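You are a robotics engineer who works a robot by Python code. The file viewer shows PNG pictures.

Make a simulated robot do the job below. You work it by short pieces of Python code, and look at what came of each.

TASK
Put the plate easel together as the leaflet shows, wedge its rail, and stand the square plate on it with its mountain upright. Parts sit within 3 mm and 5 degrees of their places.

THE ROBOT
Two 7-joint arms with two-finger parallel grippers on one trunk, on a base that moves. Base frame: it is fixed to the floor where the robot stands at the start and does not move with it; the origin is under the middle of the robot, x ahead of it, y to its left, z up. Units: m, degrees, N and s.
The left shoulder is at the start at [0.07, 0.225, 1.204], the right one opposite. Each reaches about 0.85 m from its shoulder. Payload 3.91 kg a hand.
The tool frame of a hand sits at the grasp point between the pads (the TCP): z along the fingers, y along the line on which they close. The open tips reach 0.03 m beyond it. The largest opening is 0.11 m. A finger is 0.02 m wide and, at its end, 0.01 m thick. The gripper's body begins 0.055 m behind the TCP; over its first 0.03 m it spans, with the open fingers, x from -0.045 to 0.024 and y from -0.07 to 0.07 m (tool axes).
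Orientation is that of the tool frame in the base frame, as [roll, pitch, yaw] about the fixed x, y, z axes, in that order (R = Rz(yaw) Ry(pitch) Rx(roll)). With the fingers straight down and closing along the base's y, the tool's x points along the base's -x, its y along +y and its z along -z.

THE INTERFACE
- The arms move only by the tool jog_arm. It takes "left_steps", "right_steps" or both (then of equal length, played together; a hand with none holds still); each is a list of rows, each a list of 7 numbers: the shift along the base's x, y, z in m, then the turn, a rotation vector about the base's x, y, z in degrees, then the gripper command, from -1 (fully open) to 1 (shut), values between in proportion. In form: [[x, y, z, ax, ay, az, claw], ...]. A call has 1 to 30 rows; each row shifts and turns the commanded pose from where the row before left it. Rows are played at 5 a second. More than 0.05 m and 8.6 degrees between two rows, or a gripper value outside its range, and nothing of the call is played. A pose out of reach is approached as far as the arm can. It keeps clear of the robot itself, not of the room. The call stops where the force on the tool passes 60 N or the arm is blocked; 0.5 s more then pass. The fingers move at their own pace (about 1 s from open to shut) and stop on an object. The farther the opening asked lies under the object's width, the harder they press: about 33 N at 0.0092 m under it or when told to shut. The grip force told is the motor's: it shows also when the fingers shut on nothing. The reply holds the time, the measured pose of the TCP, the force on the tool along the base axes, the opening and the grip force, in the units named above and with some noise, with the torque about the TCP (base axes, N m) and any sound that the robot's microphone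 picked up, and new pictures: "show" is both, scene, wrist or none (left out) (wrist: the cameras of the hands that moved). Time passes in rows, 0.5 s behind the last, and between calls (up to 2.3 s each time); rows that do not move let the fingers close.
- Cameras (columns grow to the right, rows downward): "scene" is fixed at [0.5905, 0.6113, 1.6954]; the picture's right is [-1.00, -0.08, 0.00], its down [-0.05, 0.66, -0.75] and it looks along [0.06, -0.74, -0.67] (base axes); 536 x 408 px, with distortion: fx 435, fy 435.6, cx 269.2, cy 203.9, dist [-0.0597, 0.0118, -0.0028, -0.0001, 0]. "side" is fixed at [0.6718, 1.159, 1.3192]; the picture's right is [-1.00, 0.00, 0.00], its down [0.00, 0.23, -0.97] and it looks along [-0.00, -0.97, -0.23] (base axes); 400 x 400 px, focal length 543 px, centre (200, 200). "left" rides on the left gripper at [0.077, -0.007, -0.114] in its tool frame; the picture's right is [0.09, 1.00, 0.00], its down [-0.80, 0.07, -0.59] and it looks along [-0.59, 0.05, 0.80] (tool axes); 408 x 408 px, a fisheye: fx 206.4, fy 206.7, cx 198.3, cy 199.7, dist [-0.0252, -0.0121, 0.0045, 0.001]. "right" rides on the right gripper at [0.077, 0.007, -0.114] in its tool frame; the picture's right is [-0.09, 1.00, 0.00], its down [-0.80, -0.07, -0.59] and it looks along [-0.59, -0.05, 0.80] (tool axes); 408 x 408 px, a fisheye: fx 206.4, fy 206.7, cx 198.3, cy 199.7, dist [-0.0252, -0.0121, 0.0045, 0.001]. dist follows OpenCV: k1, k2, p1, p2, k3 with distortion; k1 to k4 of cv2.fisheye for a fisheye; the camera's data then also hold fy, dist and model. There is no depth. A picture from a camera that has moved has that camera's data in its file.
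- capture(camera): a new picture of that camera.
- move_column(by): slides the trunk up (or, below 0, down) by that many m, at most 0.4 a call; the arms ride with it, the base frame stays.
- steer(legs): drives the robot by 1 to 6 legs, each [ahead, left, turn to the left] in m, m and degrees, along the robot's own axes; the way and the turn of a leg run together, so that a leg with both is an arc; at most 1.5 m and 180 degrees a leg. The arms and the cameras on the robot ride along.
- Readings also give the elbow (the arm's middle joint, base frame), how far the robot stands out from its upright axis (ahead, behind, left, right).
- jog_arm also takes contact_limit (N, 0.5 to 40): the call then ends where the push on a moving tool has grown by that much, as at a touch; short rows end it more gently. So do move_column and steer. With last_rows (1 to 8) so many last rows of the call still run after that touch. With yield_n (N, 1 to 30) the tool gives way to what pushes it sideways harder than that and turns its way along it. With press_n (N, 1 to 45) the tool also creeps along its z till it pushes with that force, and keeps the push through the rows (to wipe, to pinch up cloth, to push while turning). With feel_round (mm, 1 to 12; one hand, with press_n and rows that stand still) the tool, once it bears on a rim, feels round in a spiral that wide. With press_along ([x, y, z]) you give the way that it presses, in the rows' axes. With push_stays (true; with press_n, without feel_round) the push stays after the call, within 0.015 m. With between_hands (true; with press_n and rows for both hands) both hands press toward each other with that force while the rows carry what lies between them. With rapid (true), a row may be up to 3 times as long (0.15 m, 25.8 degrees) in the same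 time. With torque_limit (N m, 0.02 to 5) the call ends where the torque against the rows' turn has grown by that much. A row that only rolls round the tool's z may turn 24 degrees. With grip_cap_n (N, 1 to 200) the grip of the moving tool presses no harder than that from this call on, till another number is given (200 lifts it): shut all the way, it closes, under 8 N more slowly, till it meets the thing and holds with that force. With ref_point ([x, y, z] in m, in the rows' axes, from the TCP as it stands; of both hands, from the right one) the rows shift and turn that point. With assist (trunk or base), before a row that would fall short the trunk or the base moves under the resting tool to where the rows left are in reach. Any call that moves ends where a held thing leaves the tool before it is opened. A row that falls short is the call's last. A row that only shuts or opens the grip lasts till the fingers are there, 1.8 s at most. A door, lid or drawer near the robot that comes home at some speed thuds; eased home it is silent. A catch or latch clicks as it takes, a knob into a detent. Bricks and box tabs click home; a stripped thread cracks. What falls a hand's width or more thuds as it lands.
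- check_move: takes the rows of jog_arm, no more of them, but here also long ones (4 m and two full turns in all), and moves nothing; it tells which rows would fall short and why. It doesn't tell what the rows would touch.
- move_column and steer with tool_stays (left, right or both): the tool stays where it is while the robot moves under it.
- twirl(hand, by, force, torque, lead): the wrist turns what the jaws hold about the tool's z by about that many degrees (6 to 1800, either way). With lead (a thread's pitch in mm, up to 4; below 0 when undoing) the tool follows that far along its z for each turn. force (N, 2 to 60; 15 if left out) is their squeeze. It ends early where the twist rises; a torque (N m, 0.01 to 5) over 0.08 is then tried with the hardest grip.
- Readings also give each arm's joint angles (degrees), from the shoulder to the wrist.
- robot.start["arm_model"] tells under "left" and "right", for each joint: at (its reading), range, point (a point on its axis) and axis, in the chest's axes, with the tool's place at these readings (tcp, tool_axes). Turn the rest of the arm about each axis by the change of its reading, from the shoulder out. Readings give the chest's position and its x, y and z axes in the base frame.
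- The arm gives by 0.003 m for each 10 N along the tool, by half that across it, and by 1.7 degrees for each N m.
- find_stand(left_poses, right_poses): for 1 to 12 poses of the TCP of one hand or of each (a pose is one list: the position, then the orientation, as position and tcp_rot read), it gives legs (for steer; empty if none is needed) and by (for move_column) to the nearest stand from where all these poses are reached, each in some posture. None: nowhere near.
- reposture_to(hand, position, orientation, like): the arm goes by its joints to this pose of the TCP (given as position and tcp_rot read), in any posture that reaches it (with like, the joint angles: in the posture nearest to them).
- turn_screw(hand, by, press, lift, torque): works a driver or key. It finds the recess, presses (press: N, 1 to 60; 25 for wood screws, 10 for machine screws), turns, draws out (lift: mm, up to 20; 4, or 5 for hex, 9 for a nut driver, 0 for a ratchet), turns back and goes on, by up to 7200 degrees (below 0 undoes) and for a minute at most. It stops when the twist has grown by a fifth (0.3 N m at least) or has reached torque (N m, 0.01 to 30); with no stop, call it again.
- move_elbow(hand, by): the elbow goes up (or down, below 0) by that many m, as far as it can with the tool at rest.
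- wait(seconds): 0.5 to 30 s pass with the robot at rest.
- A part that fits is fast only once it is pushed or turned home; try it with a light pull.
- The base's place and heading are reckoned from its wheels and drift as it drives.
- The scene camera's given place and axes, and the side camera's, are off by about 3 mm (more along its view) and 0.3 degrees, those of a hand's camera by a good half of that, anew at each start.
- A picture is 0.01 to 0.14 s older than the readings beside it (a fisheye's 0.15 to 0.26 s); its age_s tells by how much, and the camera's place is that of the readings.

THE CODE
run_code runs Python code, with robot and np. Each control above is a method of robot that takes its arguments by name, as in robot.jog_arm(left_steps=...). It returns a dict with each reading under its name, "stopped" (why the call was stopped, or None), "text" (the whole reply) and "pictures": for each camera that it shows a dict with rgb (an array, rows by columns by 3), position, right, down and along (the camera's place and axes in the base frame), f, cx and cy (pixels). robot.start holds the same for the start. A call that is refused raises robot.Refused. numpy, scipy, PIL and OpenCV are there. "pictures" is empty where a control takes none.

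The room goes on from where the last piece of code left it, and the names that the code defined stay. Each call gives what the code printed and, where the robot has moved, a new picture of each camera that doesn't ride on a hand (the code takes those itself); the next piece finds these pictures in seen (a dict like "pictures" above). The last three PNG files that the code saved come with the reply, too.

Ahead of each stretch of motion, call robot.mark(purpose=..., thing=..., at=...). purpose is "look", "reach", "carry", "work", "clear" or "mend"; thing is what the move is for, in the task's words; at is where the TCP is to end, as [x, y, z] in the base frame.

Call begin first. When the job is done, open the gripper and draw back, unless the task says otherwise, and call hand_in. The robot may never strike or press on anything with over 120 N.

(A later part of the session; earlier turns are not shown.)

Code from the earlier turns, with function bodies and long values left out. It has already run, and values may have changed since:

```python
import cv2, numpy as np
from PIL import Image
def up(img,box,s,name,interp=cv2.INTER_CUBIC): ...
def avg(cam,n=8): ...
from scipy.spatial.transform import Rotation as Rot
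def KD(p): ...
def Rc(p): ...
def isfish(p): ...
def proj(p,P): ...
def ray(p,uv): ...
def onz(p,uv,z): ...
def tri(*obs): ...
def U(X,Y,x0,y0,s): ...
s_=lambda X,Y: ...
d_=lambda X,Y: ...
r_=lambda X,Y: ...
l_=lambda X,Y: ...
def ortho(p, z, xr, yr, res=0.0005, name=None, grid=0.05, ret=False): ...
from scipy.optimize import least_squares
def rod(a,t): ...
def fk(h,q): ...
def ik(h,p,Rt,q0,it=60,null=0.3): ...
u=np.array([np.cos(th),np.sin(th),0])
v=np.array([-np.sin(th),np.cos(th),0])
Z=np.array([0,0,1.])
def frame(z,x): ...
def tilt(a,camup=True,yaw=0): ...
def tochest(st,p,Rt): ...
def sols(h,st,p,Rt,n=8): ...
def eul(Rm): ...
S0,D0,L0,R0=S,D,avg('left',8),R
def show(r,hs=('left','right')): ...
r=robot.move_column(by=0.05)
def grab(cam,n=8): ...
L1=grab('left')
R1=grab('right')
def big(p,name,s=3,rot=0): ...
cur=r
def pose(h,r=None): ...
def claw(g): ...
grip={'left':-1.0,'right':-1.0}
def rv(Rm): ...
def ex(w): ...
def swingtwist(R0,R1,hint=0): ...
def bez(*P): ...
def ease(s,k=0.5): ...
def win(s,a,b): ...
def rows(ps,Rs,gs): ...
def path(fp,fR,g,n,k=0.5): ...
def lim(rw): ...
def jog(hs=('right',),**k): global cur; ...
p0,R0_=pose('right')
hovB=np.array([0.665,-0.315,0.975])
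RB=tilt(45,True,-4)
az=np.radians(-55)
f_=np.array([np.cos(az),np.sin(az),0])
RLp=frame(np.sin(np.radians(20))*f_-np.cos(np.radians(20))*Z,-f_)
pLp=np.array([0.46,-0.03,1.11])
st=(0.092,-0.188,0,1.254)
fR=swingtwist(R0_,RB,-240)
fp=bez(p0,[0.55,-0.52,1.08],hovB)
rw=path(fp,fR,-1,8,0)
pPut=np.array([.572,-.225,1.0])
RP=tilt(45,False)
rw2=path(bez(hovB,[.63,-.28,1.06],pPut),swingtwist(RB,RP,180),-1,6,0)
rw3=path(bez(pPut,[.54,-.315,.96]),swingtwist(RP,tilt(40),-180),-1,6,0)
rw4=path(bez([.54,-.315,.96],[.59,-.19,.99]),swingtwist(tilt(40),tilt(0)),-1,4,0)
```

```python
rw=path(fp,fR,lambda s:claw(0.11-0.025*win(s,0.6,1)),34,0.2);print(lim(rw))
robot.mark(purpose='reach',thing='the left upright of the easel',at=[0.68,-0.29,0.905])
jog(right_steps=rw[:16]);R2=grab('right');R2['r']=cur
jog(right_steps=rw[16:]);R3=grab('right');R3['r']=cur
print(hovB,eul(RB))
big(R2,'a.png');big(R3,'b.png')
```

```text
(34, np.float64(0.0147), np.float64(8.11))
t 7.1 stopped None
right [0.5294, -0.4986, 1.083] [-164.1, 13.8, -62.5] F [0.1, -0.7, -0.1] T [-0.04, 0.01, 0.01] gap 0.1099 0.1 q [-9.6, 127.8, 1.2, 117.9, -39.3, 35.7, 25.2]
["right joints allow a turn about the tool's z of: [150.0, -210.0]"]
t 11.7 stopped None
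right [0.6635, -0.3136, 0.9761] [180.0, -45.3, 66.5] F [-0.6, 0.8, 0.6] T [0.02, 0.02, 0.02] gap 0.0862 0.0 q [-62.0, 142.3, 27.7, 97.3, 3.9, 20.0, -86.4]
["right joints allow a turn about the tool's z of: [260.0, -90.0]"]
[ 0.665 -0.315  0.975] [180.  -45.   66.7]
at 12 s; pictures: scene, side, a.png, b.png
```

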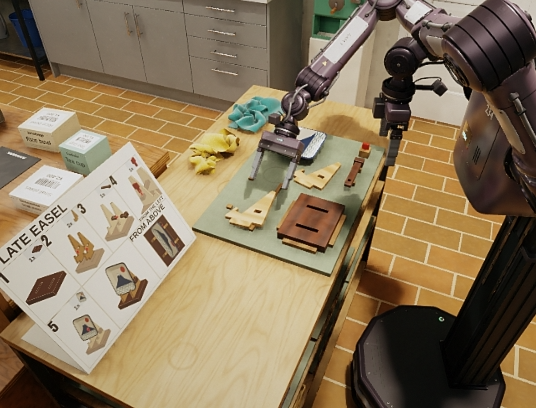

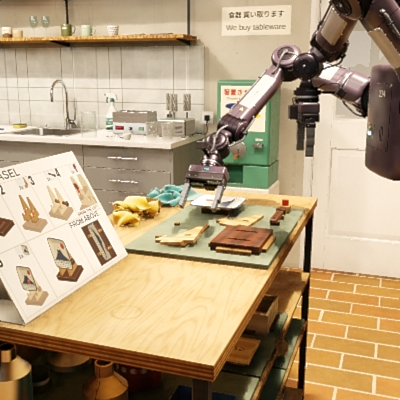

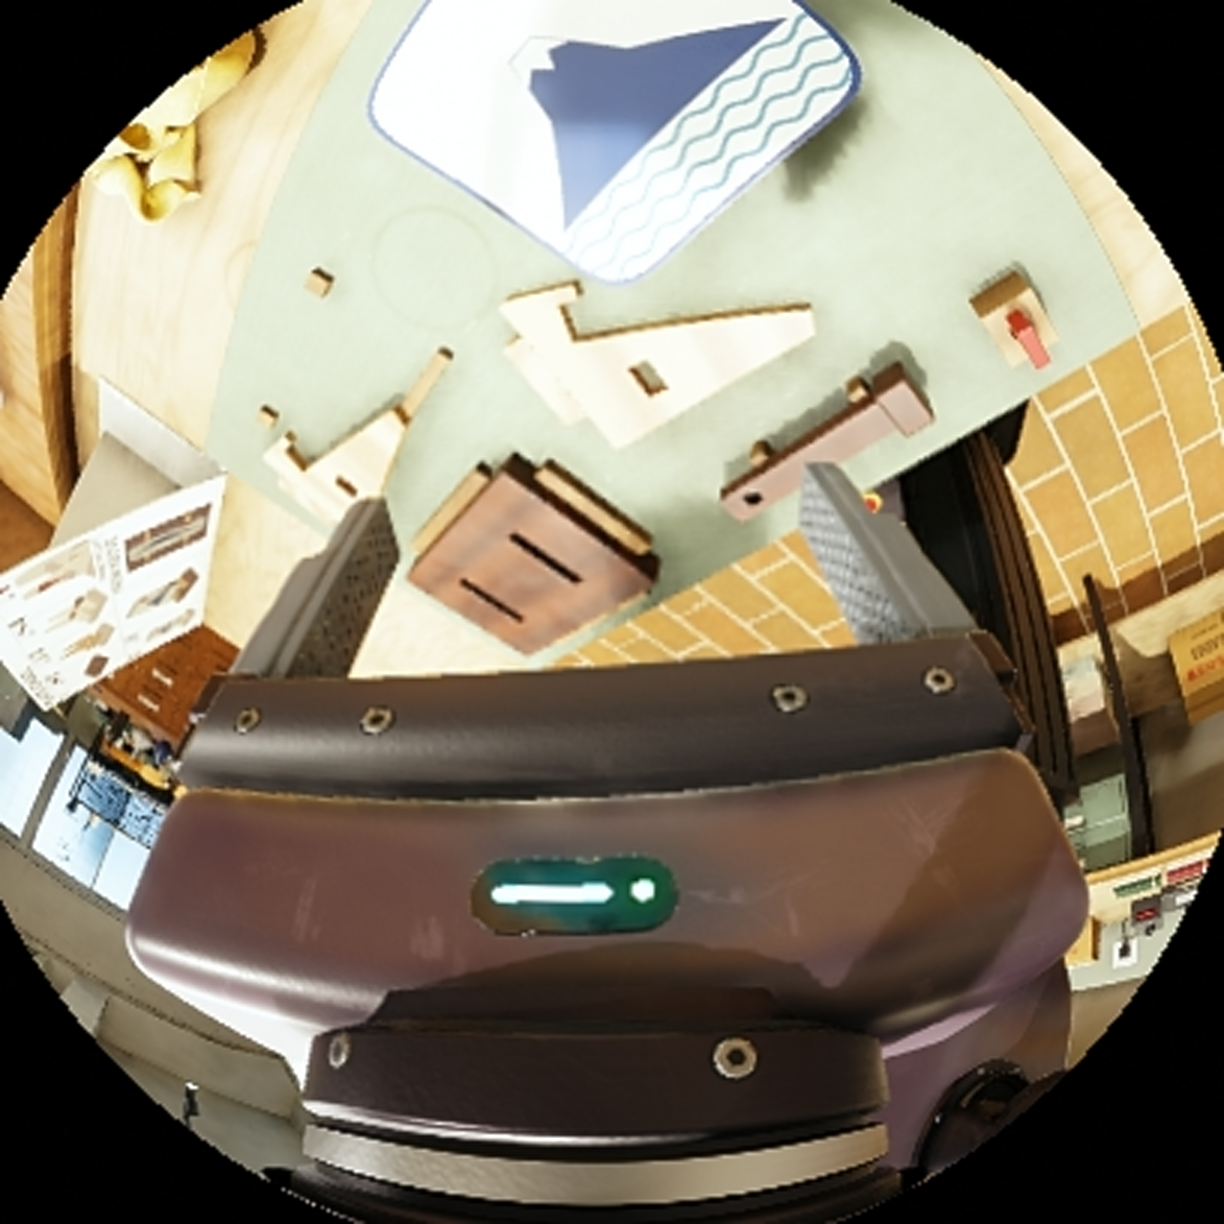

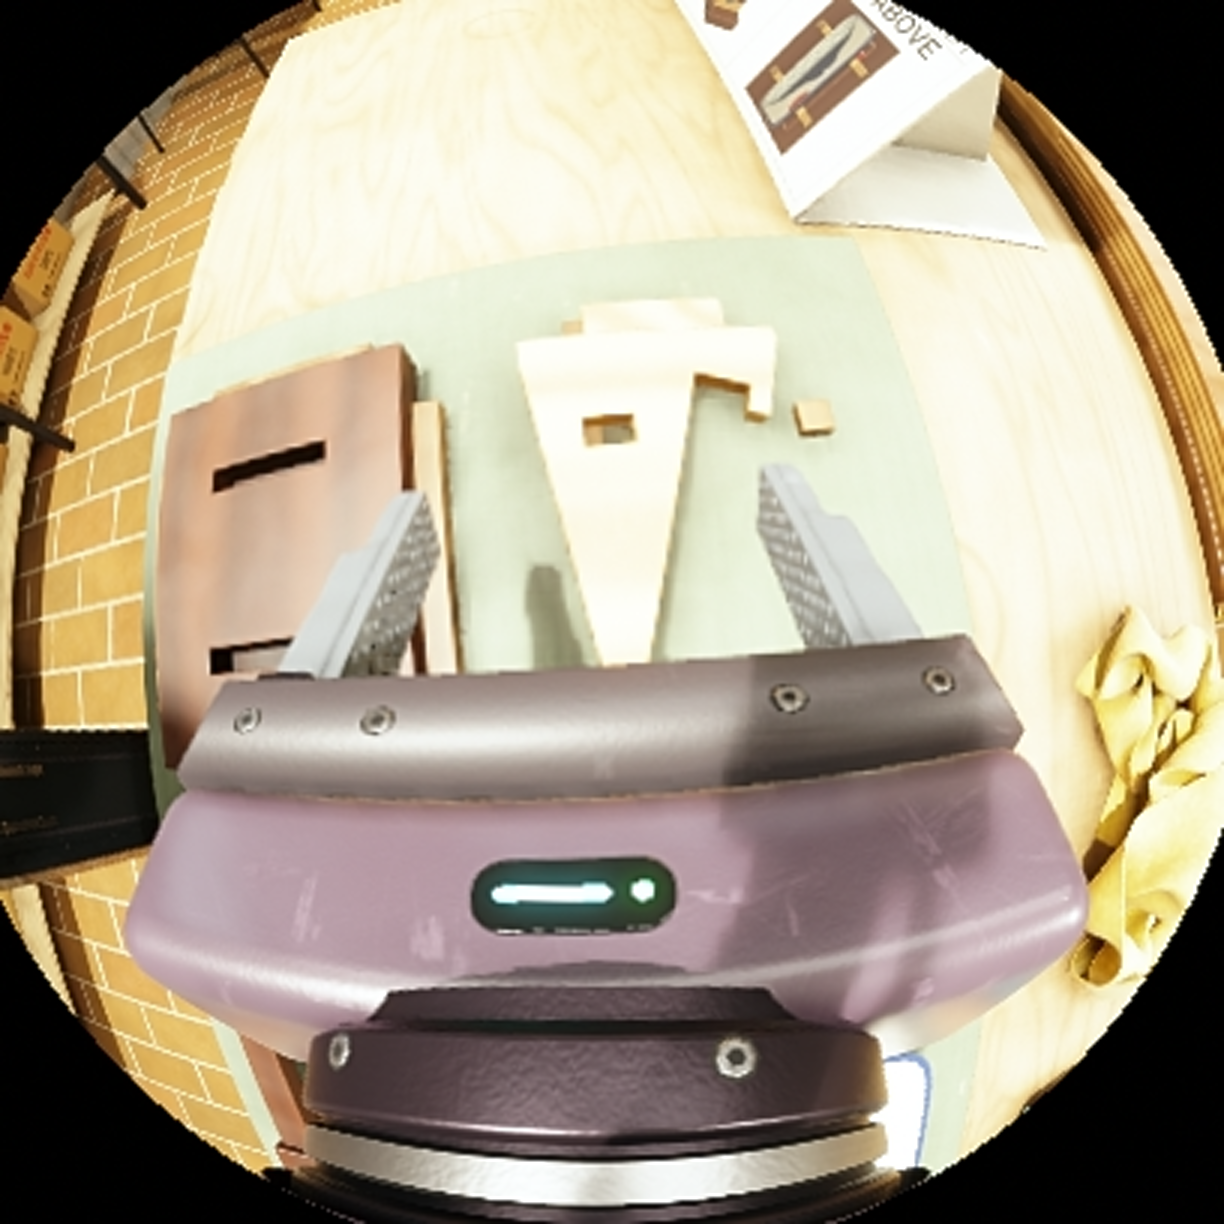

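```python
def B3(X,Y): return U(X,Y,0,0,3)
for n,o in dict(baseFL=[(R3,B3(401,345)),(R2,B3(407,577)),(L1,B3(656,654)),(R1,B3(1058,604))],baseNL=[(R3,B3(172,416)),(R2,B3(527,655)),(L1,B3(741,528)),(R1,B3(1120,497))],
  holeB=[(R3,B3(610,429)),(R2,B3(346,487))],railhole=[(R2,B3(753,498)),(L1,B3(350,406)),(R1,B3(908,406))],
  blk=[(R3,B3(816,414)),(R2,B3(268,420))],matC=[(L1,B3(118,250)),(R1,B3(579,206))],tipA=[(R2,B3(814,333)),(L1,B3(240,425)),(R1,B3(768,420))]).items():
    print(n,*tri(*o))
ortho(R2,0.881,(0.43,0.63),(-0.53,-0.33),0.00018,'a.png',0.02);
ortho(R3,0.884,(0.61,0.81),(-0.36,-0.16),0.00018,'b.png',0.02);
ortho(R3,0.895,(0.47,0.67),(-0.31,-0.11),0.00018,'c.png',0.02);
```

```text
baseFL [ 0.6381 -0.1682  0.8942] [array([1.8, 2.5]), array([1.6, 0.4]), array([1.1, 2.8]), array([-0.1, -0.5])]
baseNL [ 0.5175 -0.1261  0.8959] [array([2.2, 2.2]), array([1.9, 0.7]), array([1.2, 3.2]), array([ 0.2, -0.2])]
holeB [ 0.6991 -0.2463  0.8928] [array([ 2.4, -0.1]), array([0.9, 0.7])]
railhole [ 0.4436 -0.3921  0.8991] [array([ 2.2, -0. ]), array([0.9, 1.9]), array([-0. , -0.3])]
blk [ 0.7816 -0.2723  0.8801] [array([ 0.9, -0.2]), array([0.4, 0.1])]
matC [ 0.3087 -0.6088  0.8672] [array([-0. , -0.1]), array([0. , 0.1])]
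tipA [ 0.4621 -0.4915  0.8794] [array([2.3, 0.2]), array([0.9, 1.3]), array([-0.1, -0.1])]
at 12 s; pictures: a.png, b.png, c.png
```

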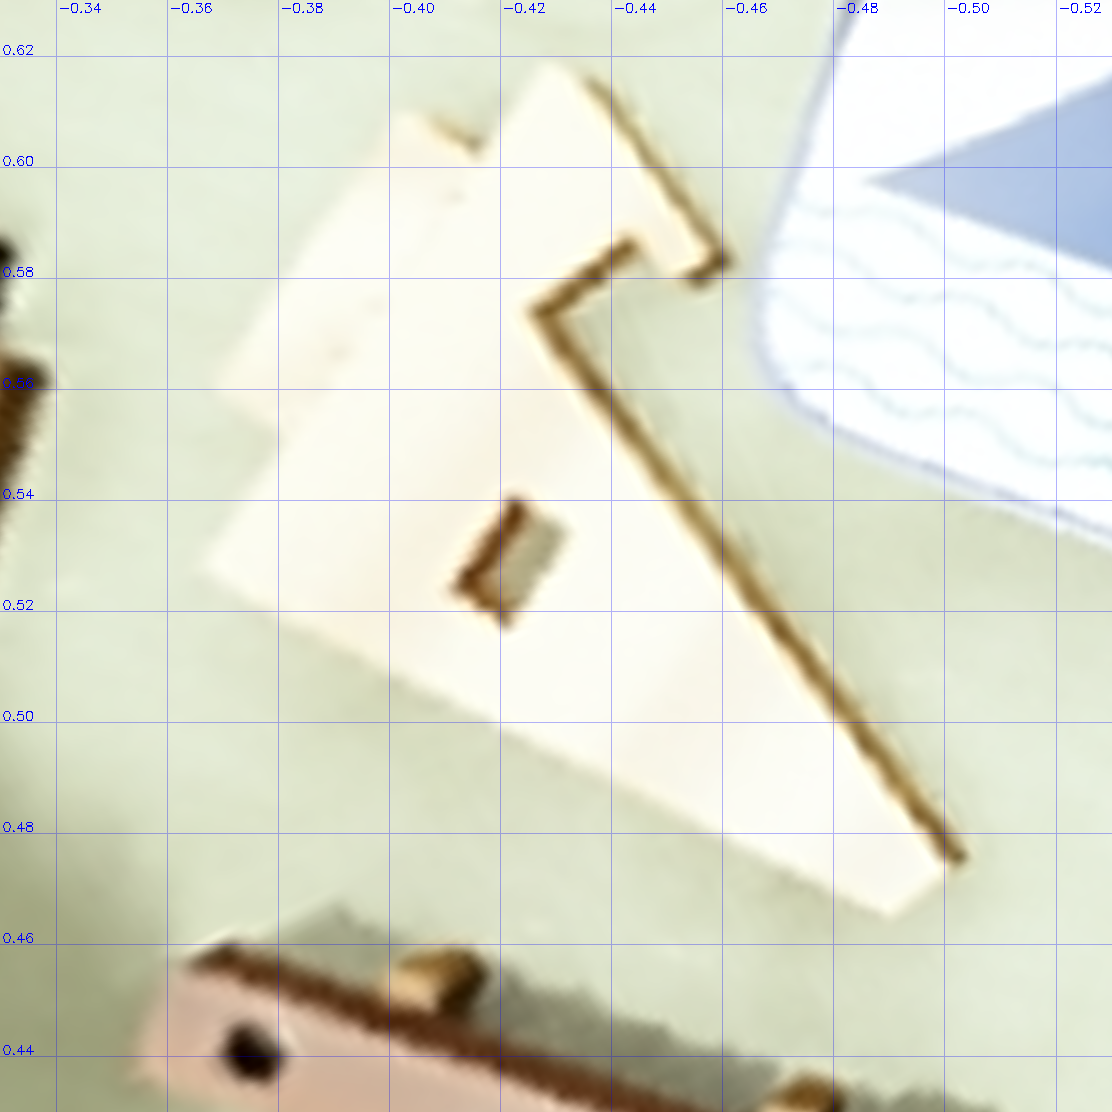

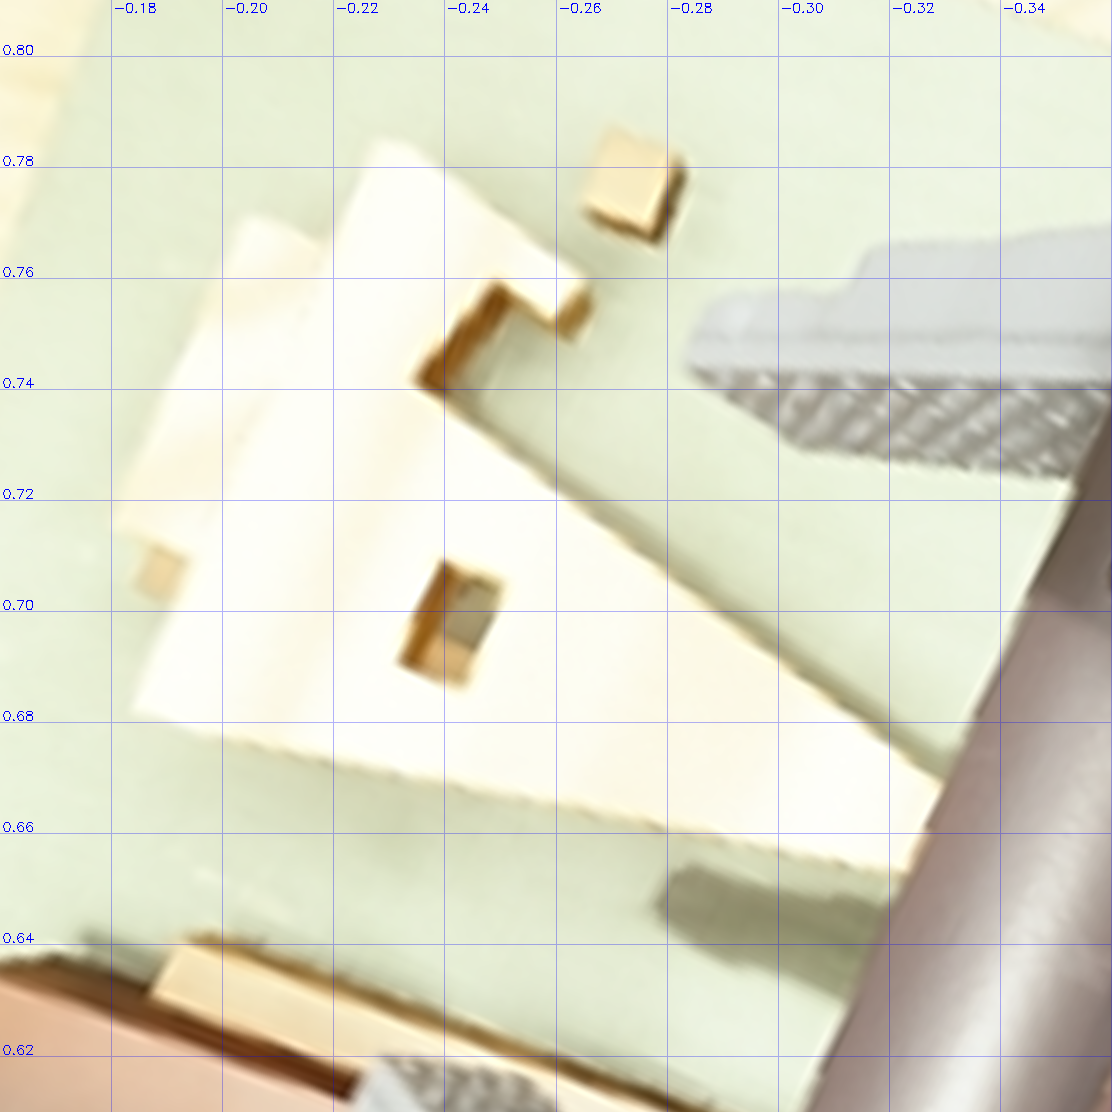

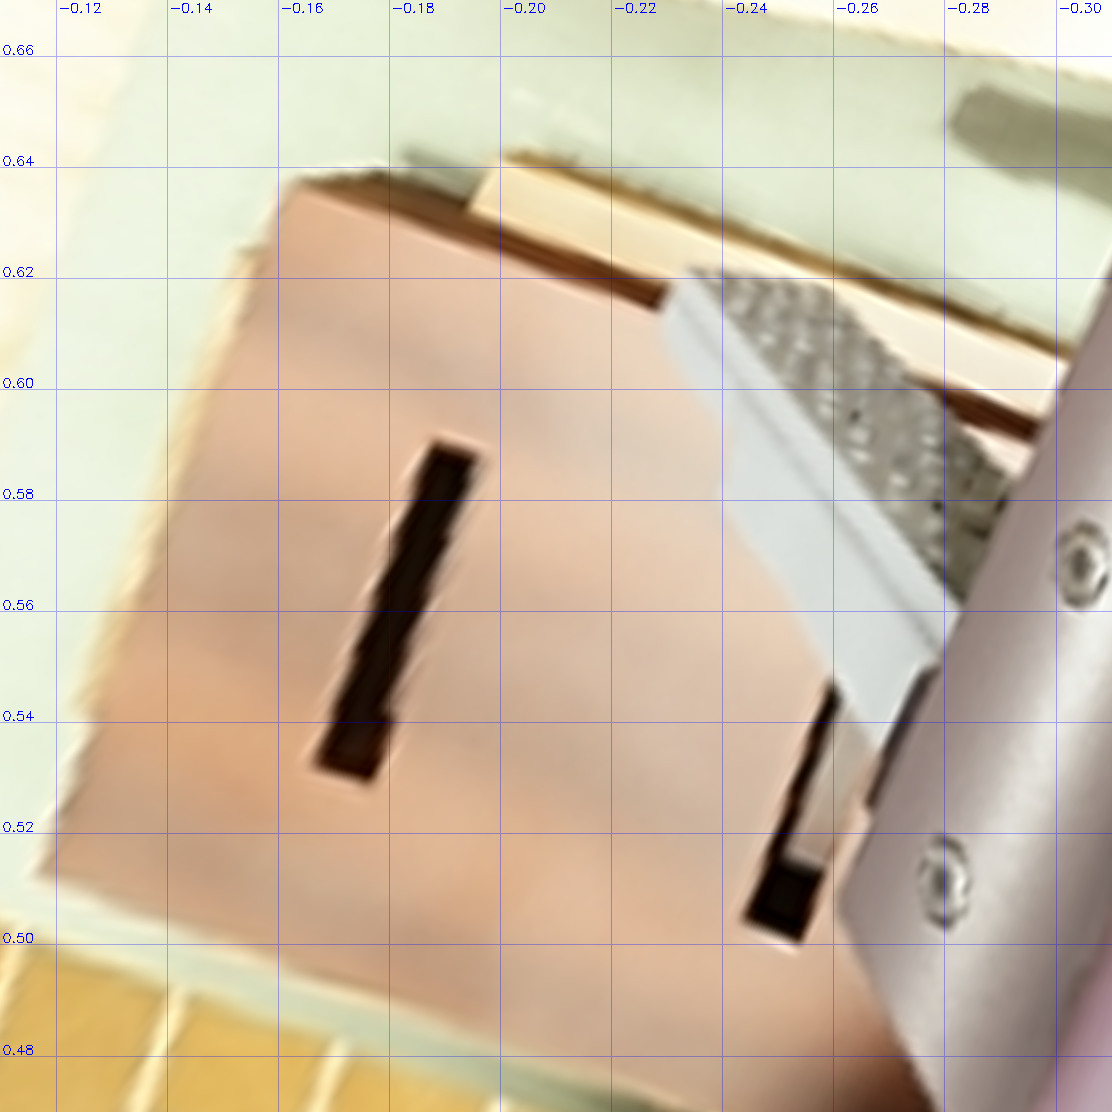

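```python
R1['r']=r;L1['r']=r;S0['cam']='scene';D0['cam']='side'
VW=dict(R1=R1,R2=R2,R3=R3,L1=L1,S0=S0,D0=D0)
for k,p in VW.items(): p['name']=k
PV={};PR={}
def par(n,val,sig):
    val=np.atleast_1d(np.array(val,float));PV[n]=val.copy();PR[n]=(val.copy(),np.broadcast_to(np.array(sig,float),val.shape).copy())
for c in ('right','left'): par('c_'+c,np.zeros(6),[.002]*3+[.25]*3)
for c in ('scene','side'): par('c_'+c,np.zeros(6),[.008]*3+[.5]*3)
def addview(n,p):
    p['name']=n;VW[n]=p
    if p['cam'] in('left','right'): par('v_'+n,np.zeros(6),[.0003]*3+[.07]*3)
for k,p in list(VW.items()): addview(k,p)
def cc(p,V=None):
    V=V or PV
    if isinstance(p,str): p=VW[p]
    d=V['c_'+p['cam']]+V.get('v_'+p.get('name',''),0);q=dict(p);M=Rc(p);q['position']=p['position']+d[:3]@M;q['right'],q['down'],q['along']=ex(d[3:])@M;return q
def O(p,z,x1,y1,res): return lambda X,Y: proj(p,[x1-Y*res,y1-X*res,z])[0]
oa=O(R2,.881,.63,-.33,.00018);ob=O(R3,.884,.81,-.16,.00018);oc=O(R3,.895,.67,-.11,.00018)
clA=[(195,570),(280,443),(212,388),(405,104),(478,157),(548,60),(585,83),(717,256),(675,280),(632,234),(528,311),(955,868),(893,916),(452,590),(516,495),(568,532),(505,629)]
clB=[(131,709),(188,558),(112,528),(248,212),(324,241),(374,136),(412,146),(588,277),(553,320),(494,280),(412,381),None,None,(397,663),(442,559),(507,582),(464,689)]
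W=np.array([[.63-Y*.00018,-.33-X*.00018] for X,Y in clA]);o_=(W[1]+W[4])/2;ea=W[0]-W[5];ea/=np.linalg.norm(ea);eb=np.array([-ea[1],ea[0]])
sh=np.c_[(W-o_)@ea,(W-o_)@eb];print((sh*1e3).round(1).T)
# upright: x to its back, y up, z = face now on top; origin mid of tab root, mid thickness
par('ush',[sh[0,0],.030,.016,sh[5,0],sh[6,1],*sh[7:13].ravel(),sh[13:,0].mean(),sh[13:,1].mean(),.0105,.006],.003);par('uth',.008,.002)
def ushape(V=None):
    s=(V or PV)['ush'];hx,hy,hw,hh=s[17:21]
    return np.array([[s[0],0],[s[1],0],[s[1],-s[2]],[-s[1],-s[2]],[-s[1],0],[s[3],0],[s[3],s[4]],*s[5:17].reshape(-1,2),[hx+hw,hy-hh],[hx-hw,hy-hh],[hx-hw,hy+hh],[hx+hw,hy+hh]])
ROT0={}
def addpose(n,p,Rm,sp=.01,sr=3): ROT0[n]=Rm;par(n,np.r_[p,0,0,0],np.r_[np.broadcast_to(sp,3),np.broadcast_to(sr,3)])
def gp(n,V=None): x=(V or PV)[n];return x[:3],ex(x[3:])@ROT0[n]
def tf(n,P,V=None): p,Rm=gp(n,V);return np.atleast_2d(P)@Rm.T+p
addpose('A',np.r_[o_,.877],np.c_[np.r_[ea,0],np.r_[eb,0],Z],.01,[.02,.02,3])
addpose('B',[.737,-.21,.885],rod(Z,11)@ROT0['A'],.01,8)
addpose('base',[.548,-.228,.895],np.c_[u,v,Z],.01,[.02,.02,3]);par('bd',[.065,.085,.022,.031,.005,.04,0],[.003,.003,.003,.002,.002,.002,.004])
def bpts(V=None):
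    a,b,h,sl,sw,sv,so=(V or PV)['bd'];rect=lambda x,y,a,b:[[x+a,y+b,0],[x-a,y+b,0],[x-a,y-b,0],[x+a,y-b,0]]
    return np.array(rect(0,0,a,b)+rect(so,sv,sl,sw)+rect(so,-sv,sl,sw))
OBS=[]  # view, fn(V)->points, uv, sigma
def utop(n,idx): return lambda V: tf(n,np.c_[ushape(V),np.full(17,V['uth'][0]/2)][idx],V)
btop=lambda idx:(lambda V: tf('base',bpts(V)[idx],V))
OBS.append(('R2',utop('A',list(range(17))),[oa(*c) for c in clA],.5))
iB=[i for i,c in enumerate(clB) if c];OBS.append(('R3',utop('B',iB),[ob(*clB[i]) for i in iB],.5))
OBS.append(('R3',btop([0,1,4,7,6,5,9,10]),[oc(*c) for c in [(286,184),(34,876),(433,439),(481,456),(372,785),(314,766),(743,919),(801,944)]],.4))
ol=O(L1,.895,.70,-.08,.0004)
OBS.append(('L1',btop([0,1,2,3,4,7,8,11]),[ol(*c) for c in [(228,162),(121,466),(519,604),(628,302),(293,274),(316,282),(481,343),(505,351)]],.5))
OBS.append(('R2',btop([0,1,2,3]),[B3(407,577),B3(527,655),B3(655,582),B3(502,470)],.6))
OBS.append(('R1',btop([0,1,2,3]),[B3(1058,604),B3(1120,497),B3(1017,430),B3(948,569)],.6))
c10=lambda X,Y:U(X,Y,215,150,10)
OBS.append(('S0',btop([0,1,2,3]),[c10(620,822),s_(678,685)[1],c10(1298,556),c10(862,430)],.5))
OBS.append(('D0',btop([0,1,2]),[d_(630,440)[1],d_(980,475)[1],d_(1068,345)[1]],.6))
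OBS.append(('S0',utop('B',[0,2,3,5,11,12]),[c10(470,752),c10(335,770),c10(142,718),c10(100,660),c10(572,410),c10(607,425)],.7))
OBS.append(('S0',utop('A',[0,2,3,5,11,12]),[c10(1065,388),c10(952,378),c10(788,300),c10(758,240),c10(1232,120),c10(1263,140)],.7))
def freept(n,obs,sig=.5):
    par(n,tri(*[(VW[a],b) for a,b in obs])[0],.05)
    for a,b in obs: OBS.append((a,lambda V,n=n:V[n][None],[b],sig))
hc=lambda n:(lambda V: utop(n,[13,14,15,16])(V).mean(0)[None])
OBS+= [('R2',hc('B'),[B3(346,487)],.5),('S0',hc('B'),[c10(428,612)],.5),('D0',hc('B'),[d_(475,383)[1]],.5),('S0',hc('A'),[c10(1061,266)],.5)]
freept('p_rh',[('R2',B3(753,498)),('L1',B3(350,406)),('R1',B3(908,406)),('S0',s_(796,350)[1])])
freept('p_blk',[('R3',ob(628,176)),('R2',B3(268,420)),('S0',c10(145,553))])
freept('p_matC',[('L1',B3(118,250)),('R1',B3(579,206)),('S0',s_(977,190)[1]),('D0',d_(1293,205)[1])],.7)
freept('p_matB',[('R3',B3(853,238)),('S0',s_(10,588)[1]),('D0',d_(25,475)[1])],.7)
freept('p_sun',[('L1',B3(153,611)),('R1',B3(597,636)),('S0',s_(498,121)[1]),('D0',d_(628,140)[1])],.6)
par('tip',[.01,.03],[.0005,.001])
def tips(n):
    p=VW[n];h=p['cam'];P,Rm=pose(h,p['r']);g=p['r'][h+'_finger_gap']/2
    return lambda V: np.array([[s*V['tip'][0],y,V['tip'][1]] for y in(-g,g) for s in(1,-1)])@Rm.T+P
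OBS+=[('R3',tips('R3'),[B3(424,490),B3(440,546),B3(763,466),B3(756,526)],.7),('R2',tips('R2'),[B3(385,497),B3(400,553),B3(808,463),B3(797,521)],.7),('L1',tips('L1'),[B3(388,459),B3(397,517),B3(813,497),B3(797,553)],.7)]
def solve(names,resf,loss='soft_l1',verbose=True):
    sig=np.concatenate([PR[n][1] for n in names]);mu=np.concatenate([PR[n][0] for n in names]);ix=np.cumsum([0]+[len(PV[n]) for n in names])
    def un(x):
        V=dict(PV);y=mu+x*sig
        for i,n in enumerate(names): V[n]=y[ix[i]:ix[i+1]]
        return V
    def f(x):
        e=resf(un(x))
        if loss=='soft_l1': e=np.sign(e)*np.sqrt(2*2.25*(np.sqrt(1+e*e/2.25)-1))
        elif loss=='cauchy': e=np.sign(e)*np.sqrt(np.log1p(e*e))
        return np.r_[e,x]
    s=least_squares(f,(np.concatenate([PV[n] for n in names])-mu)/sig,diff_step=None,max_nfev=25,ftol=1e-5)
    PV.update(un(s.x));sd=np.sqrt(np.diag(np.linalg.inv(s.jac.T@s.jac)))*sig
    if verbose:
        for i,n in enumerate(names): print(n,PV[n],'+-',sd[ix[i]:ix[i+1]])
    return s
def ptres(V,obs=None):
    obs=obs or OBS;C={n:cc(n,V) for n in set(o[0] for o in obs)}
    return np.concatenate([((proj(C[n],f(V))-np.array(uv))/s).ravel() for n,f,uv,s in obs])
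solve(list(PV),ptres)
for n,f,uv,s in OBS: e=proj(cc(n),f(PV))-np.array(uv);print(n,len(e),np.sqrt((e**2).mean()).round(2),e.mean(0).round(2))
```

```text
[[ 58.8  31.3  30.1 -31.7 -31.3 -52.8 -53.2 -41.1 -33.3 -35.7 -13.6  25.1  38.5  35.4  14.8  15.   35.8]
 [  0.4  -0.  -15.7 -16.2   0.    0.4   8.3  45.5  41.8  30.7  23.2 143.4 139.2  40.5  40.3  51.7  52.4]]
c_right [ 0.0022  0.0028  0.0026 -0.054  -0.0972  0.2415] +- [0.0005 0.0006 0.0008 0.1175 0.0922 0.1125]
c_left [-0.0018  0.0021  0.003   0.2874 -0.2165  0.1451] +- [0.0007 0.0007 0.0009 0.1437 0.1524 0.1486]
c_scene [ 0.0019  0.0009  0.0124  0.0358  0.3451 -0.0998] +- [0.0047 0.0048 0.0041 0.2347 0.2199 0.2019]
c_side [ 0.0006 -0.0058  0.0028  0.2329 -0.0615  0.1119] +- [0.0051 0.0054 0.006  0.2095 0.1933 0.2853]
v_R1 [-0.     -0.      0.0001  0.0004  0.0305  0.0104] +- [0.0003 0.0003 0.0003 0.0655 0.0639 0.0663]
v_R2 [ 0.0001 -0.0004 -0.0001 -0.0784 -0.0257 -0.0338] +- [0.0003 0.0003 0.0003 0.0632 0.0619 0.0666]
v_R3 [-0.      0.0005  0.0001  0.0738 -0.0124  0.0423] +- [0.0003 0.0003 0.0003 0.0657 0.0652 0.0662]
v_L1 [-0.      0.      0.0001  0.0225 -0.017   0.0114] +- [0.0003 0.0003 0.0003 0.0681 0.0683 0.0682]
ush [ 0.0579  0.0302  0.0153 -0.0514  0.0076 -0.0399  0.0448 -0.0313  0.0415 -0.034   0.0298 -0.0123  0.023   0.0255  0.1408  0.0386  0.1367  0.0253
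  0.0455  0.0099  0.0059] +- [0.0006 0.0003 0.0005 0.0005 0.0007 0.0006 0.0007 0.0007 0.0007 0.0006 0.0007 0.0006 0.0006 0.0011 0.0009 0.0011 0.0009 0.0005 0.0005 0.0002 0.0003]
uth [0.0081] +- [0.002]
A [ 0.5727 -0.4003  0.8816  0.      0.0005  0.3081] +- [0.0005 0.0008 0.0016 0.02   0.02   0.3921]
B [ 0.735  -0.2156  0.8861  1.1583  4.6861  4.0698] +- [0.0006 0.0008 0.0015 0.8276 0.6199 0.4481]
base [ 0.5502 -0.2289  0.8983 -0.0013  0.0004  0.0667] +- [0.0004 0.0007 0.0011 0.02   0.02   0.1809]
bd [ 0.0639  0.0837  0.022   0.0304  0.0051  0.0399 -0.0001] +- [0.0003 0.0004 0.003  0.0003 0.0002 0.0003 0.0005]
p_rh [ 0.4451 -0.3924  0.9026] +- [0.0007 0.0008 0.0014]
p_blk [ 0.7764 -0.2773  0.8855] +- [0.0011 0.0009 0.0017]
p_matC [ 0.3128 -0.6071  0.8729] +- [0.0012 0.0015 0.0026]
p_matB [ 0.8655 -0.1953  0.8744] +- [0.0015 0.0014 0.0018]
p_sun [ 0.6295 -0.6217  0.9017] +- [0.0014 0.0015 0.0021]
tip [0.009  0.0292] +- [0.0002 0.0007]
R2 17 0.22 [0.02 0.  ]
R3 15 0.24 [ 0.   -0.03]
R3 8 0.29 [0.05 0.08]
L1 8 0.22 [0.18 0.08]
R2 4 0.38 [0.12 0.29]
R1 4 0.7 [-0.39 -0.25]
S0 4 0.25 [-0.04  0.06]
D0 3 0.48 [ 0.02 -0.36]
S0 6 0.37 [ 0.06 -0.18]
S0 6 0.23 [-0.07 -0.11]
R2 1 0.79 [ 0.46 -1.02]
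S0 1 0.28 [-0.04  0.39]
D0 1 0.36 [0.29 0.41]
S0 1 0.23 [-0.29  0.14]
R2 1 0.11 [ 0.09 -0.12]
L1 1 0.26 [0.   0.36]
R1 1 0.15 [ 0.13 -0.16]
S0 1 0.15 [0.19 0.07]
R3 1 0.18 [-0.2  -0.14]
R2 1 0.62 [-0.67 -0.57]
S0 1 0.32 [0.46 0.01]
L1 1 1.22 [-1.35 -1.09]
R1 1 0.3 [0.29 0.31]
S0 1 0.23 [-0.18  0.28]
D0 1 0.35 [-0.41  0.28]
R3 1 0.14 [-0.2  0. ]
S0 1 0.35 [ 0.33 -0.36]
D0 1 0.43 [-0.6   0.14]
L1 1 0.28 [-0.25 -0.31]
R1 1 0.22 [0.14 0.28]
S0 1 0.16 [-0.22  0.05]
D0 1 0.13 [0.15 0.11]
R3 4 0.75 [-0.13  0.77]
R2 4 0.72 [-0.04 -0.55]
L1 4 0.7 [-0.29 -0.01]
at 12 s; pictures: none, as the robot has not moved
```

```python
def ugrasp(n,b=0.066,deep=0.0):
    s=ushape();af=np.interp(b,[s[10,1],s[11,1]],[s[10,0],s[11,0]]);ab=np.interp(b,[s[0,1],s[12,1]],[s[0,0],s[12,0]])
    d=np.array([np.sin(np.radians(5)),np.cos(np.radians(5)),0]);G=frame(-d-Z,-d+Z)
    t=np.array([(af+ab)/2,b,-0.004-deep])-G@[-0.01,0,0.03];p,Rm=gp(n);return p+Rm@t,Rm@G
def to(p,Rt=None,g=None,h='right',step=0.02,rstep=7.5,via=(),hint=0,k=0.5,nmin=2):
    p0,R0=pose(h);Rt=R0 if Rt is None else Rt;fp=bez(p0,*via,p);fR=swingtwist(R0,Rt,hint);g0=grip[h]
    gf=g if callable(g) else (lambda s:g0 if g is None else g0+(g-g0)*win(s,0,.7))
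    for n in range(nmin,200):
        rw=path(fp,fR,gf,n,k);_,a,b=lim(rw)
        if a<=step and b<=rstep: return rw
def err(p,Rt,h='right'):
    P,Rm=pose(h);print('err mm',((P-p)*1e3).round(1),'deg',rv(Rm@Rt.T).round(2))
def shot(n,cam='right',k=6):
    p=grab(cam,k);p['r']=cur;addview(n,p);return p
pg,Rg=ugrasp('B',deep=0.0);print(pg,eul(Rg))
print('finger corners z',[(pg+Rg@[-.01,y,.03])[2].round(4) for y in(-.043,.043)])
rw=to(pg+[0,0,0.002],Rg,claw(0.066),step=0.015,k=1);print(lim(rw))
jog(right_steps=rw);err(pg,Rg)
shot('R4');big(VW['R4'],'a.png')
```

```text
[ 0.6855 -0.2827  0.9134] [-173.4784  -43.745    60.8194]
finger corners z [np.float64(0.8885), np.float64(0.8814)]
(8, np.float64(0.0131), np.float64(0.92))
t 13.0 stopped None
right [0.6714, -0.2998, 0.9573] [-177.8, -44.6, 64.6] F [0.1, 0.3, -0.6] T [0.02, 0.0, 0.01] gap 0.0708 0.1 q [-65.8, 146.2, 27.7, 93.5, 6.2, 20.0, -83.5]
['right hand out of reach, approached as far as the arm can: row 4 (row 4: joint 1, 2 at its end (1 is at the shoulder); short by 0.011 m and 1.0 degrees)', "right joints allow a turn about the tool's z of: [250.0, -90.0]"]
err mm [-14.1 -17.1  43.9] deg [-0.66 -3.15  0.77]
at 13 s; pictures: scene, side, a.png
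```

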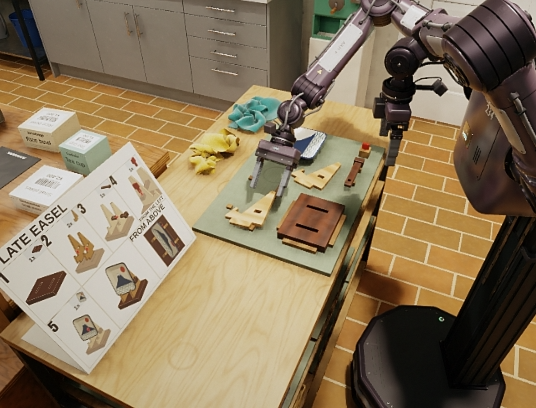

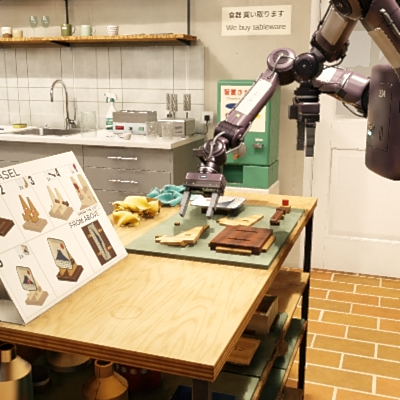

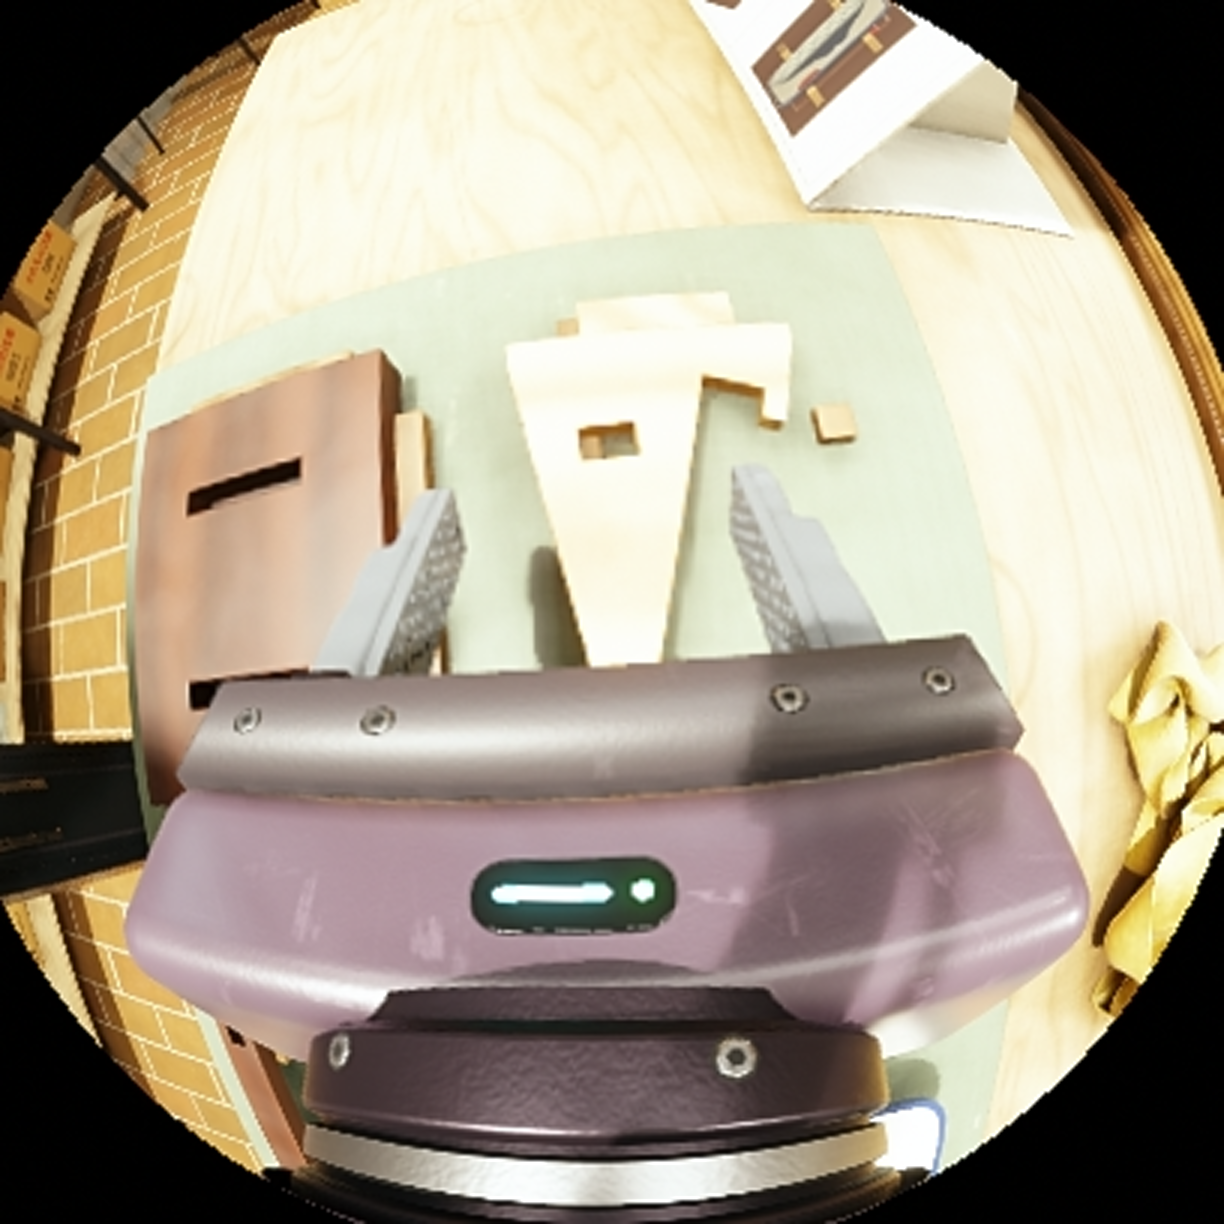

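```python
def chest(): return np.array(cur['chest position']),np.array(cur['chest axes']).T
def ikw(h,p,Rt,q0):
    c,Rch=chest();return ik(h,Rch.T@(np.array(p)-c),Rch.T@Rt,q0)
def fkw(h,q):
    c,Rch=chest();P,Rm,pts,_=fk(h,q);return c+Rch@P,Rch@Rm,pts@Rch.T+c
q0=np.array(cur['right_joint angles']);P,Rm=pose('right');print(fkw('right',q0)[0]-P)
for qs in ([70,46,-91,85,-35,12,-120],[100,40,-130,90,-10,20,-100]):
    q1,e,_=ikw('right',pg+[0,0,0.05],Rg,qs);print(q1.round(0),e)
    for s in np.linspace(0,1,9):
        a,b,pts=fkw('right',q0+(q1-q0)*s);print(round(s,2),a,'tips',[(a+b@[0,y,.03])[2].round(3) for y in(-.04,.04)],'elbow',pts[3])
```

```text
[-0.0049  0.0006  0.0006]
[  77.   45.  -88.   84.  -44.   15. -113.] 3.975125913419435e-16
0.0 [ 0.6665 -0.2992  0.9579] tips [np.float64(0.937), np.float64(0.936)] elbow [ 0.3997 -0.5687  1.3419]
0.12 [ 0.7119 -0.492   1.0206] tips [np.float64(0.992), np.float64(1.005)] elbow [ 0.3295 -0.6238  1.3799]
0.25 [ 0.6884 -0.6427  1.0543] tips [np.float64(1.024), np.float64(1.042)] elbow [ 0.255  -0.6673  1.3767]
0.38 [ 0.6434 -0.7211  1.0338] tips [np.float64(1.007), np.float64(1.019)] elbow [ 0.1983 -0.6964  1.3365]
0.5 [ 0.6213 -0.716   0.9779] tips [np.float64(0.957), np.float64(0.957)] elbow [ 0.1759 -0.7094  1.2747]
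0.62 [ 0.635  -0.6378  0.9271] tips [np.float64(0.913), np.float64(0.901)] elbow [ 0.1936 -0.7058  1.2128]
0.75 [ 0.6653 -0.5149  0.911 ] tips [np.float64(0.902), np.float64(0.882)] elbow [ 0.2453 -0.6864  1.1721]
0.88 [ 0.685  -0.3847  0.9297] tips [np.float64(0.919), np.float64(0.902)] elbow [ 0.3147 -0.6527  1.1672]
1.0 [ 0.6855 -0.2826  0.9634] tips [np.float64(0.945), np.float64(0.939)] elbow [ 0.3809 -0.6074  1.2022]
[  82.   45.  -96.   85.  -39.   17. -109.] 1.7188429859239093e-16
0.0 [ 0.6665 -0.2992  0.9579] tips [np.float64(0.937), np.float64(0.936)] elbow [ 0.3997 -0.5687  1.3419]
0.12 [ 0.7106 -0.4955  1.0219] tips [np.float64(0.993), np.float64(1.006)] elbow [ 0.3279 -0.6241  1.3817]
0.25 [ 0.6846 -0.6468  1.0551] tips [np.float64(1.025), np.float64(1.042)] elbow [ 0.2519 -0.6676  1.3784]
0.38 [ 0.6388 -0.722   1.0321] tips [np.float64(1.006), np.float64(1.017)] elbow [ 0.195  -0.6967  1.3371]
0.5 [ 0.619  -0.711   0.9746] tips [np.float64(0.956), np.float64(0.953)] elbow [ 0.1743 -0.7095  1.2743]
0.62 [ 0.6357 -0.6266  0.9254] tips [np.float64(0.914), np.float64(0.899)] elbow [ 0.1952 -0.7057  1.2134]
0.75 [ 0.6665 -0.5008  0.9124] tips [np.float64(0.905), np.float64(0.883)] elbow [ 0.2499 -0.6862  1.1764]
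0.88 [ 0.6844 -0.3738  0.9321] tips [np.float64(0.923), np.float64(0.904)] elbow [ 0.3203 -0.6527  1.1777]
1.0 [ 0.6855 -0.2826  0.9634] tips [np.float64(0.945), np.float64(0.939)] elbow [ 0.384  -0.6077  1.2201]
at 13 s; pictures: none, as the robot has not moved
```

```python
from scipy.optimize import minimize
q1,e,_=ikw('right',pg+[-.005,-.01,0.06],Rg,[70,46,-91,85,-35,12,-120])
def trace(qa,qb,n=9): return [fkw('right',qa+(qb-qa)*s) for s in np.linspace(0,1,n)]
def cost(qm):
    T=trace(q0,qm)+trace(qm,q1);Ps=np.array([t[0] for t in T])
    ang=sum(np.linalg.norm(rv(T[i+1][1]@T[i][1].T)) for i in range(len(T)-1))
    return np.linalg.norm(np.diff(Ps,axis=0),axis=1).sum()+ang*0.002+30*(np.maximum(0,0.965-Ps[:,2])).sum()
o=minimize(cost,[15,92,-60,115,-10,15,-105],method='Powell',options=dict(maxfev=1500));qm=o.x;print(qm.round(0),o.fun)
for a,b,pts in trace(q0,qm,6)+trace(qm,q1,6): print(a,b[:,2].round(2),'tips',[(a+b@[0,y,.03])[2].round(3) for y in(-.04,.04)],'elbow',pts[3],pts[5])
```

```text
[ -11.   97.  -17.  134.   -1.    3. -113.] 0.8806009692625526
[ 0.6665 -0.2992  0.9579] [ 0.27  0.65 -0.71] tips [np.float64(0.937), np.float64(0.936)] elbow [ 0.3997 -0.5687  1.3419] [ 0.6155 -0.4224  1.0933]
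[ 0.6554 -0.3775  0.9813] [ 0.39  0.58 -0.71] tips [np.float64(0.957), np.float64(0.963)] elbow [ 0.3524 -0.6122  1.3656] [ 0.5821 -0.4885  1.1169]
[ 0.628  -0.424   0.9971] [ 0.47  0.55 -0.68] tips [np.float64(0.972), np.float64(0.981)] elbow [ 0.3002 -0.649   1.3703] [ 0.5378 -0.5291  1.1271]
[ 0.5943 -0.4334  1.0068] [ 0.54  0.56 -0.63] tips [np.float64(0.983), np.float64(0.993)] elbow [ 0.2504 -0.678   1.3554] [ 0.4923 -0.5405  1.1261]
[ 0.5615 -0.407   1.0182] [ 0.57  0.61 -0.54] tips [np.float64(0.997), np.float64(1.007)] elbow [ 0.2101 -0.698   1.3234] [ 0.4525 -0.5238  1.1212]
[ 0.5297 -0.3519  1.0415] [ 0.58  0.7  -0.42] tips [np.float64(1.025), np.float64(1.033)] elbow [ 0.1849 -0.7084  1.2789] [ 0.4199 -0.4845  1.1219]
[ 0.5297 -0.3519  1.0415] [ 0.58  0.7  -0.42] tips [np.float64(1.025), np.float64(1.033)] elbow [ 0.1849 -0.7084  1.2789] [ 0.4199 -0.4845  1.1219]
[ 0.5703 -0.3884  1.0173] [ 0.61  0.66 -0.43] tips [np.float64(1.003), np.float64(1.006)] elbow [ 0.1805 -0.7088  1.229 ] [ 0.4537 -0.5137  1.0999]
[ 0.6019 -0.3842  0.9909] [ 0.57  0.68 -0.45] tips [np.float64(0.979), np.float64(0.975)] elbow [ 0.2068 -0.6988  1.1851] [ 0.4931 -0.5139  1.0772]
[ 0.6292 -0.3506  0.9716] [ 0.47  0.73 -0.5 ] tips [np.float64(0.961), np.float64(0.952)] elbow [ 0.2569 -0.6792  1.1617] [ 0.5397 -0.4891  1.0662]
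[ 0.6534 -0.3117  0.9645] [ 0.34  0.74 -0.58] tips [np.float64(0.952), np.float64(0.942)] elbow [ 0.3179 -0.6511  1.1684] [ 0.5889 -0.4518  1.0755]
[ 0.6805 -0.2926  0.9734] [ 0.24  0.66 -0.72] tips [np.float64(0.955), np.float64(0.949)] elbow [ 0.3739 -0.6161  1.2071] [ 0.6357 -0.4171  1.1098]
at 13 s; pictures: none, as the robot has not moved
```

```python
pm,Rmid,_=fkw('right',qm);pm=pm+[0.01,-0.02,0]
rw=to(pm,Rmid,step=0.035);print(lim(rw),robot.check_move(right_steps=rw)['text'])
robot.mark(purpose='mend',thing='the arm posture for the left upright',at=[float(x) for x in pm])
jog(right_steps=rw)
q0=np.array(cur['right_joint angles']);hov2=pg+[-.005,-.01,0.085]
q1,e,_=ikw('right',hov2,Rg,[70,46,-91,85,-35,12,-120]);print(q1)
for a,b,pts in trace(q0,q1,9): print(a,b[:,2].round(2),'tips',[(a+b@[0,y,.03])[2].round(3) for y in(-.04,.04)],'elbow',pts[3],pts[5])
shot('R5');big(VW['R5'],'a.png')
```

```text
(7, np.float64(0.0306), np.float64(4.4)) every row is in reach
t 15.5 stopped None
right [0.5389, -0.3733, 1.0399] [166.9, -64.0, 65.2] F [0.3, -0.5, -0.2] T [-0.01, 0.03, -0.03] gap 0.0659 0.1 q [-15.8, 104.7, -16.2, 131.5, 7.0, 6.6, -110.2]
["right joints allow a turn about the tool's z of: [280.0, -70.0]"]
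[  80.3506   47.8626  -87.1914   87.6374  -46.8559   16.0087 -110.568 ]
[ 0.5363 -0.3703  1.0411] [ 0.57  0.7  -0.43] tips [np.float64(1.024), np.float64(1.032)] elbow [ 0.1979 -0.7014  1.3165] [ 0.4272 -0.503   1.1223]
[ 0.5632 -0.4083  1.0308] [ 0.63  0.65 -0.43] tips [np.float64(1.015), np.float64(1.021)] elbow [ 0.1803 -0.7083  1.2837] [ 0.444  -0.5312  1.1131]
[ 0.5843 -0.4263  1.0165] [ 0.64  0.63 -0.44] tips [np.float64(1.002), np.float64(1.004)] elbow [ 0.1778 -0.7099  1.2476] [ 0.4623 -0.5458  1.0998]
[ 0.6033 -0.4237  1.0011] [ 0.62  0.64 -0.45] tips [np.float64(0.989), np.float64(0.986)] elbow [ 0.1905 -0.7063  1.2137] [ 0.4852 -0.5459  1.086 ]
[ 0.6215 -0.4036  0.9883] [ 0.57  0.68 -0.46] tips [np.float64(0.978), np.float64(0.971)] elbow [ 0.2167 -0.6976  1.1872] [ 0.5133 -0.5326  1.0764]
[ 0.6383 -0.3724  0.981 ] [ 0.49  0.72 -0.49] tips [np.float64(0.971), np.float64(0.961)] elbow [ 0.2529 -0.684   1.1725] [ 0.5448 -0.5087  1.0748]
[ 0.6529 -0.3382  0.9801] [ 0.4   0.74 -0.54] tips [np.float64(0.969), np.float64(0.958)] elbow [ 0.2946 -0.6661  1.1723] [ 0.5773 -0.4785  1.0836]
[ 0.6662 -0.3094  0.9856] [ 0.31  0.72 -0.62] tips [np.float64(0.972), np.float64(0.962)] elbow [ 0.3365 -0.6441  1.1878] [ 0.6082 -0.4465  1.1035]
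[ 0.6805 -0.2927  0.9984] [ 0.24  0.66 -0.72] tips [np.float64(0.98), np.float64(0.974)] elbow [ 0.3732 -0.6188  1.2183] [ 0.6357 -0.4172  1.1348]
at 15 s; pictures: scene, side, a.png
```

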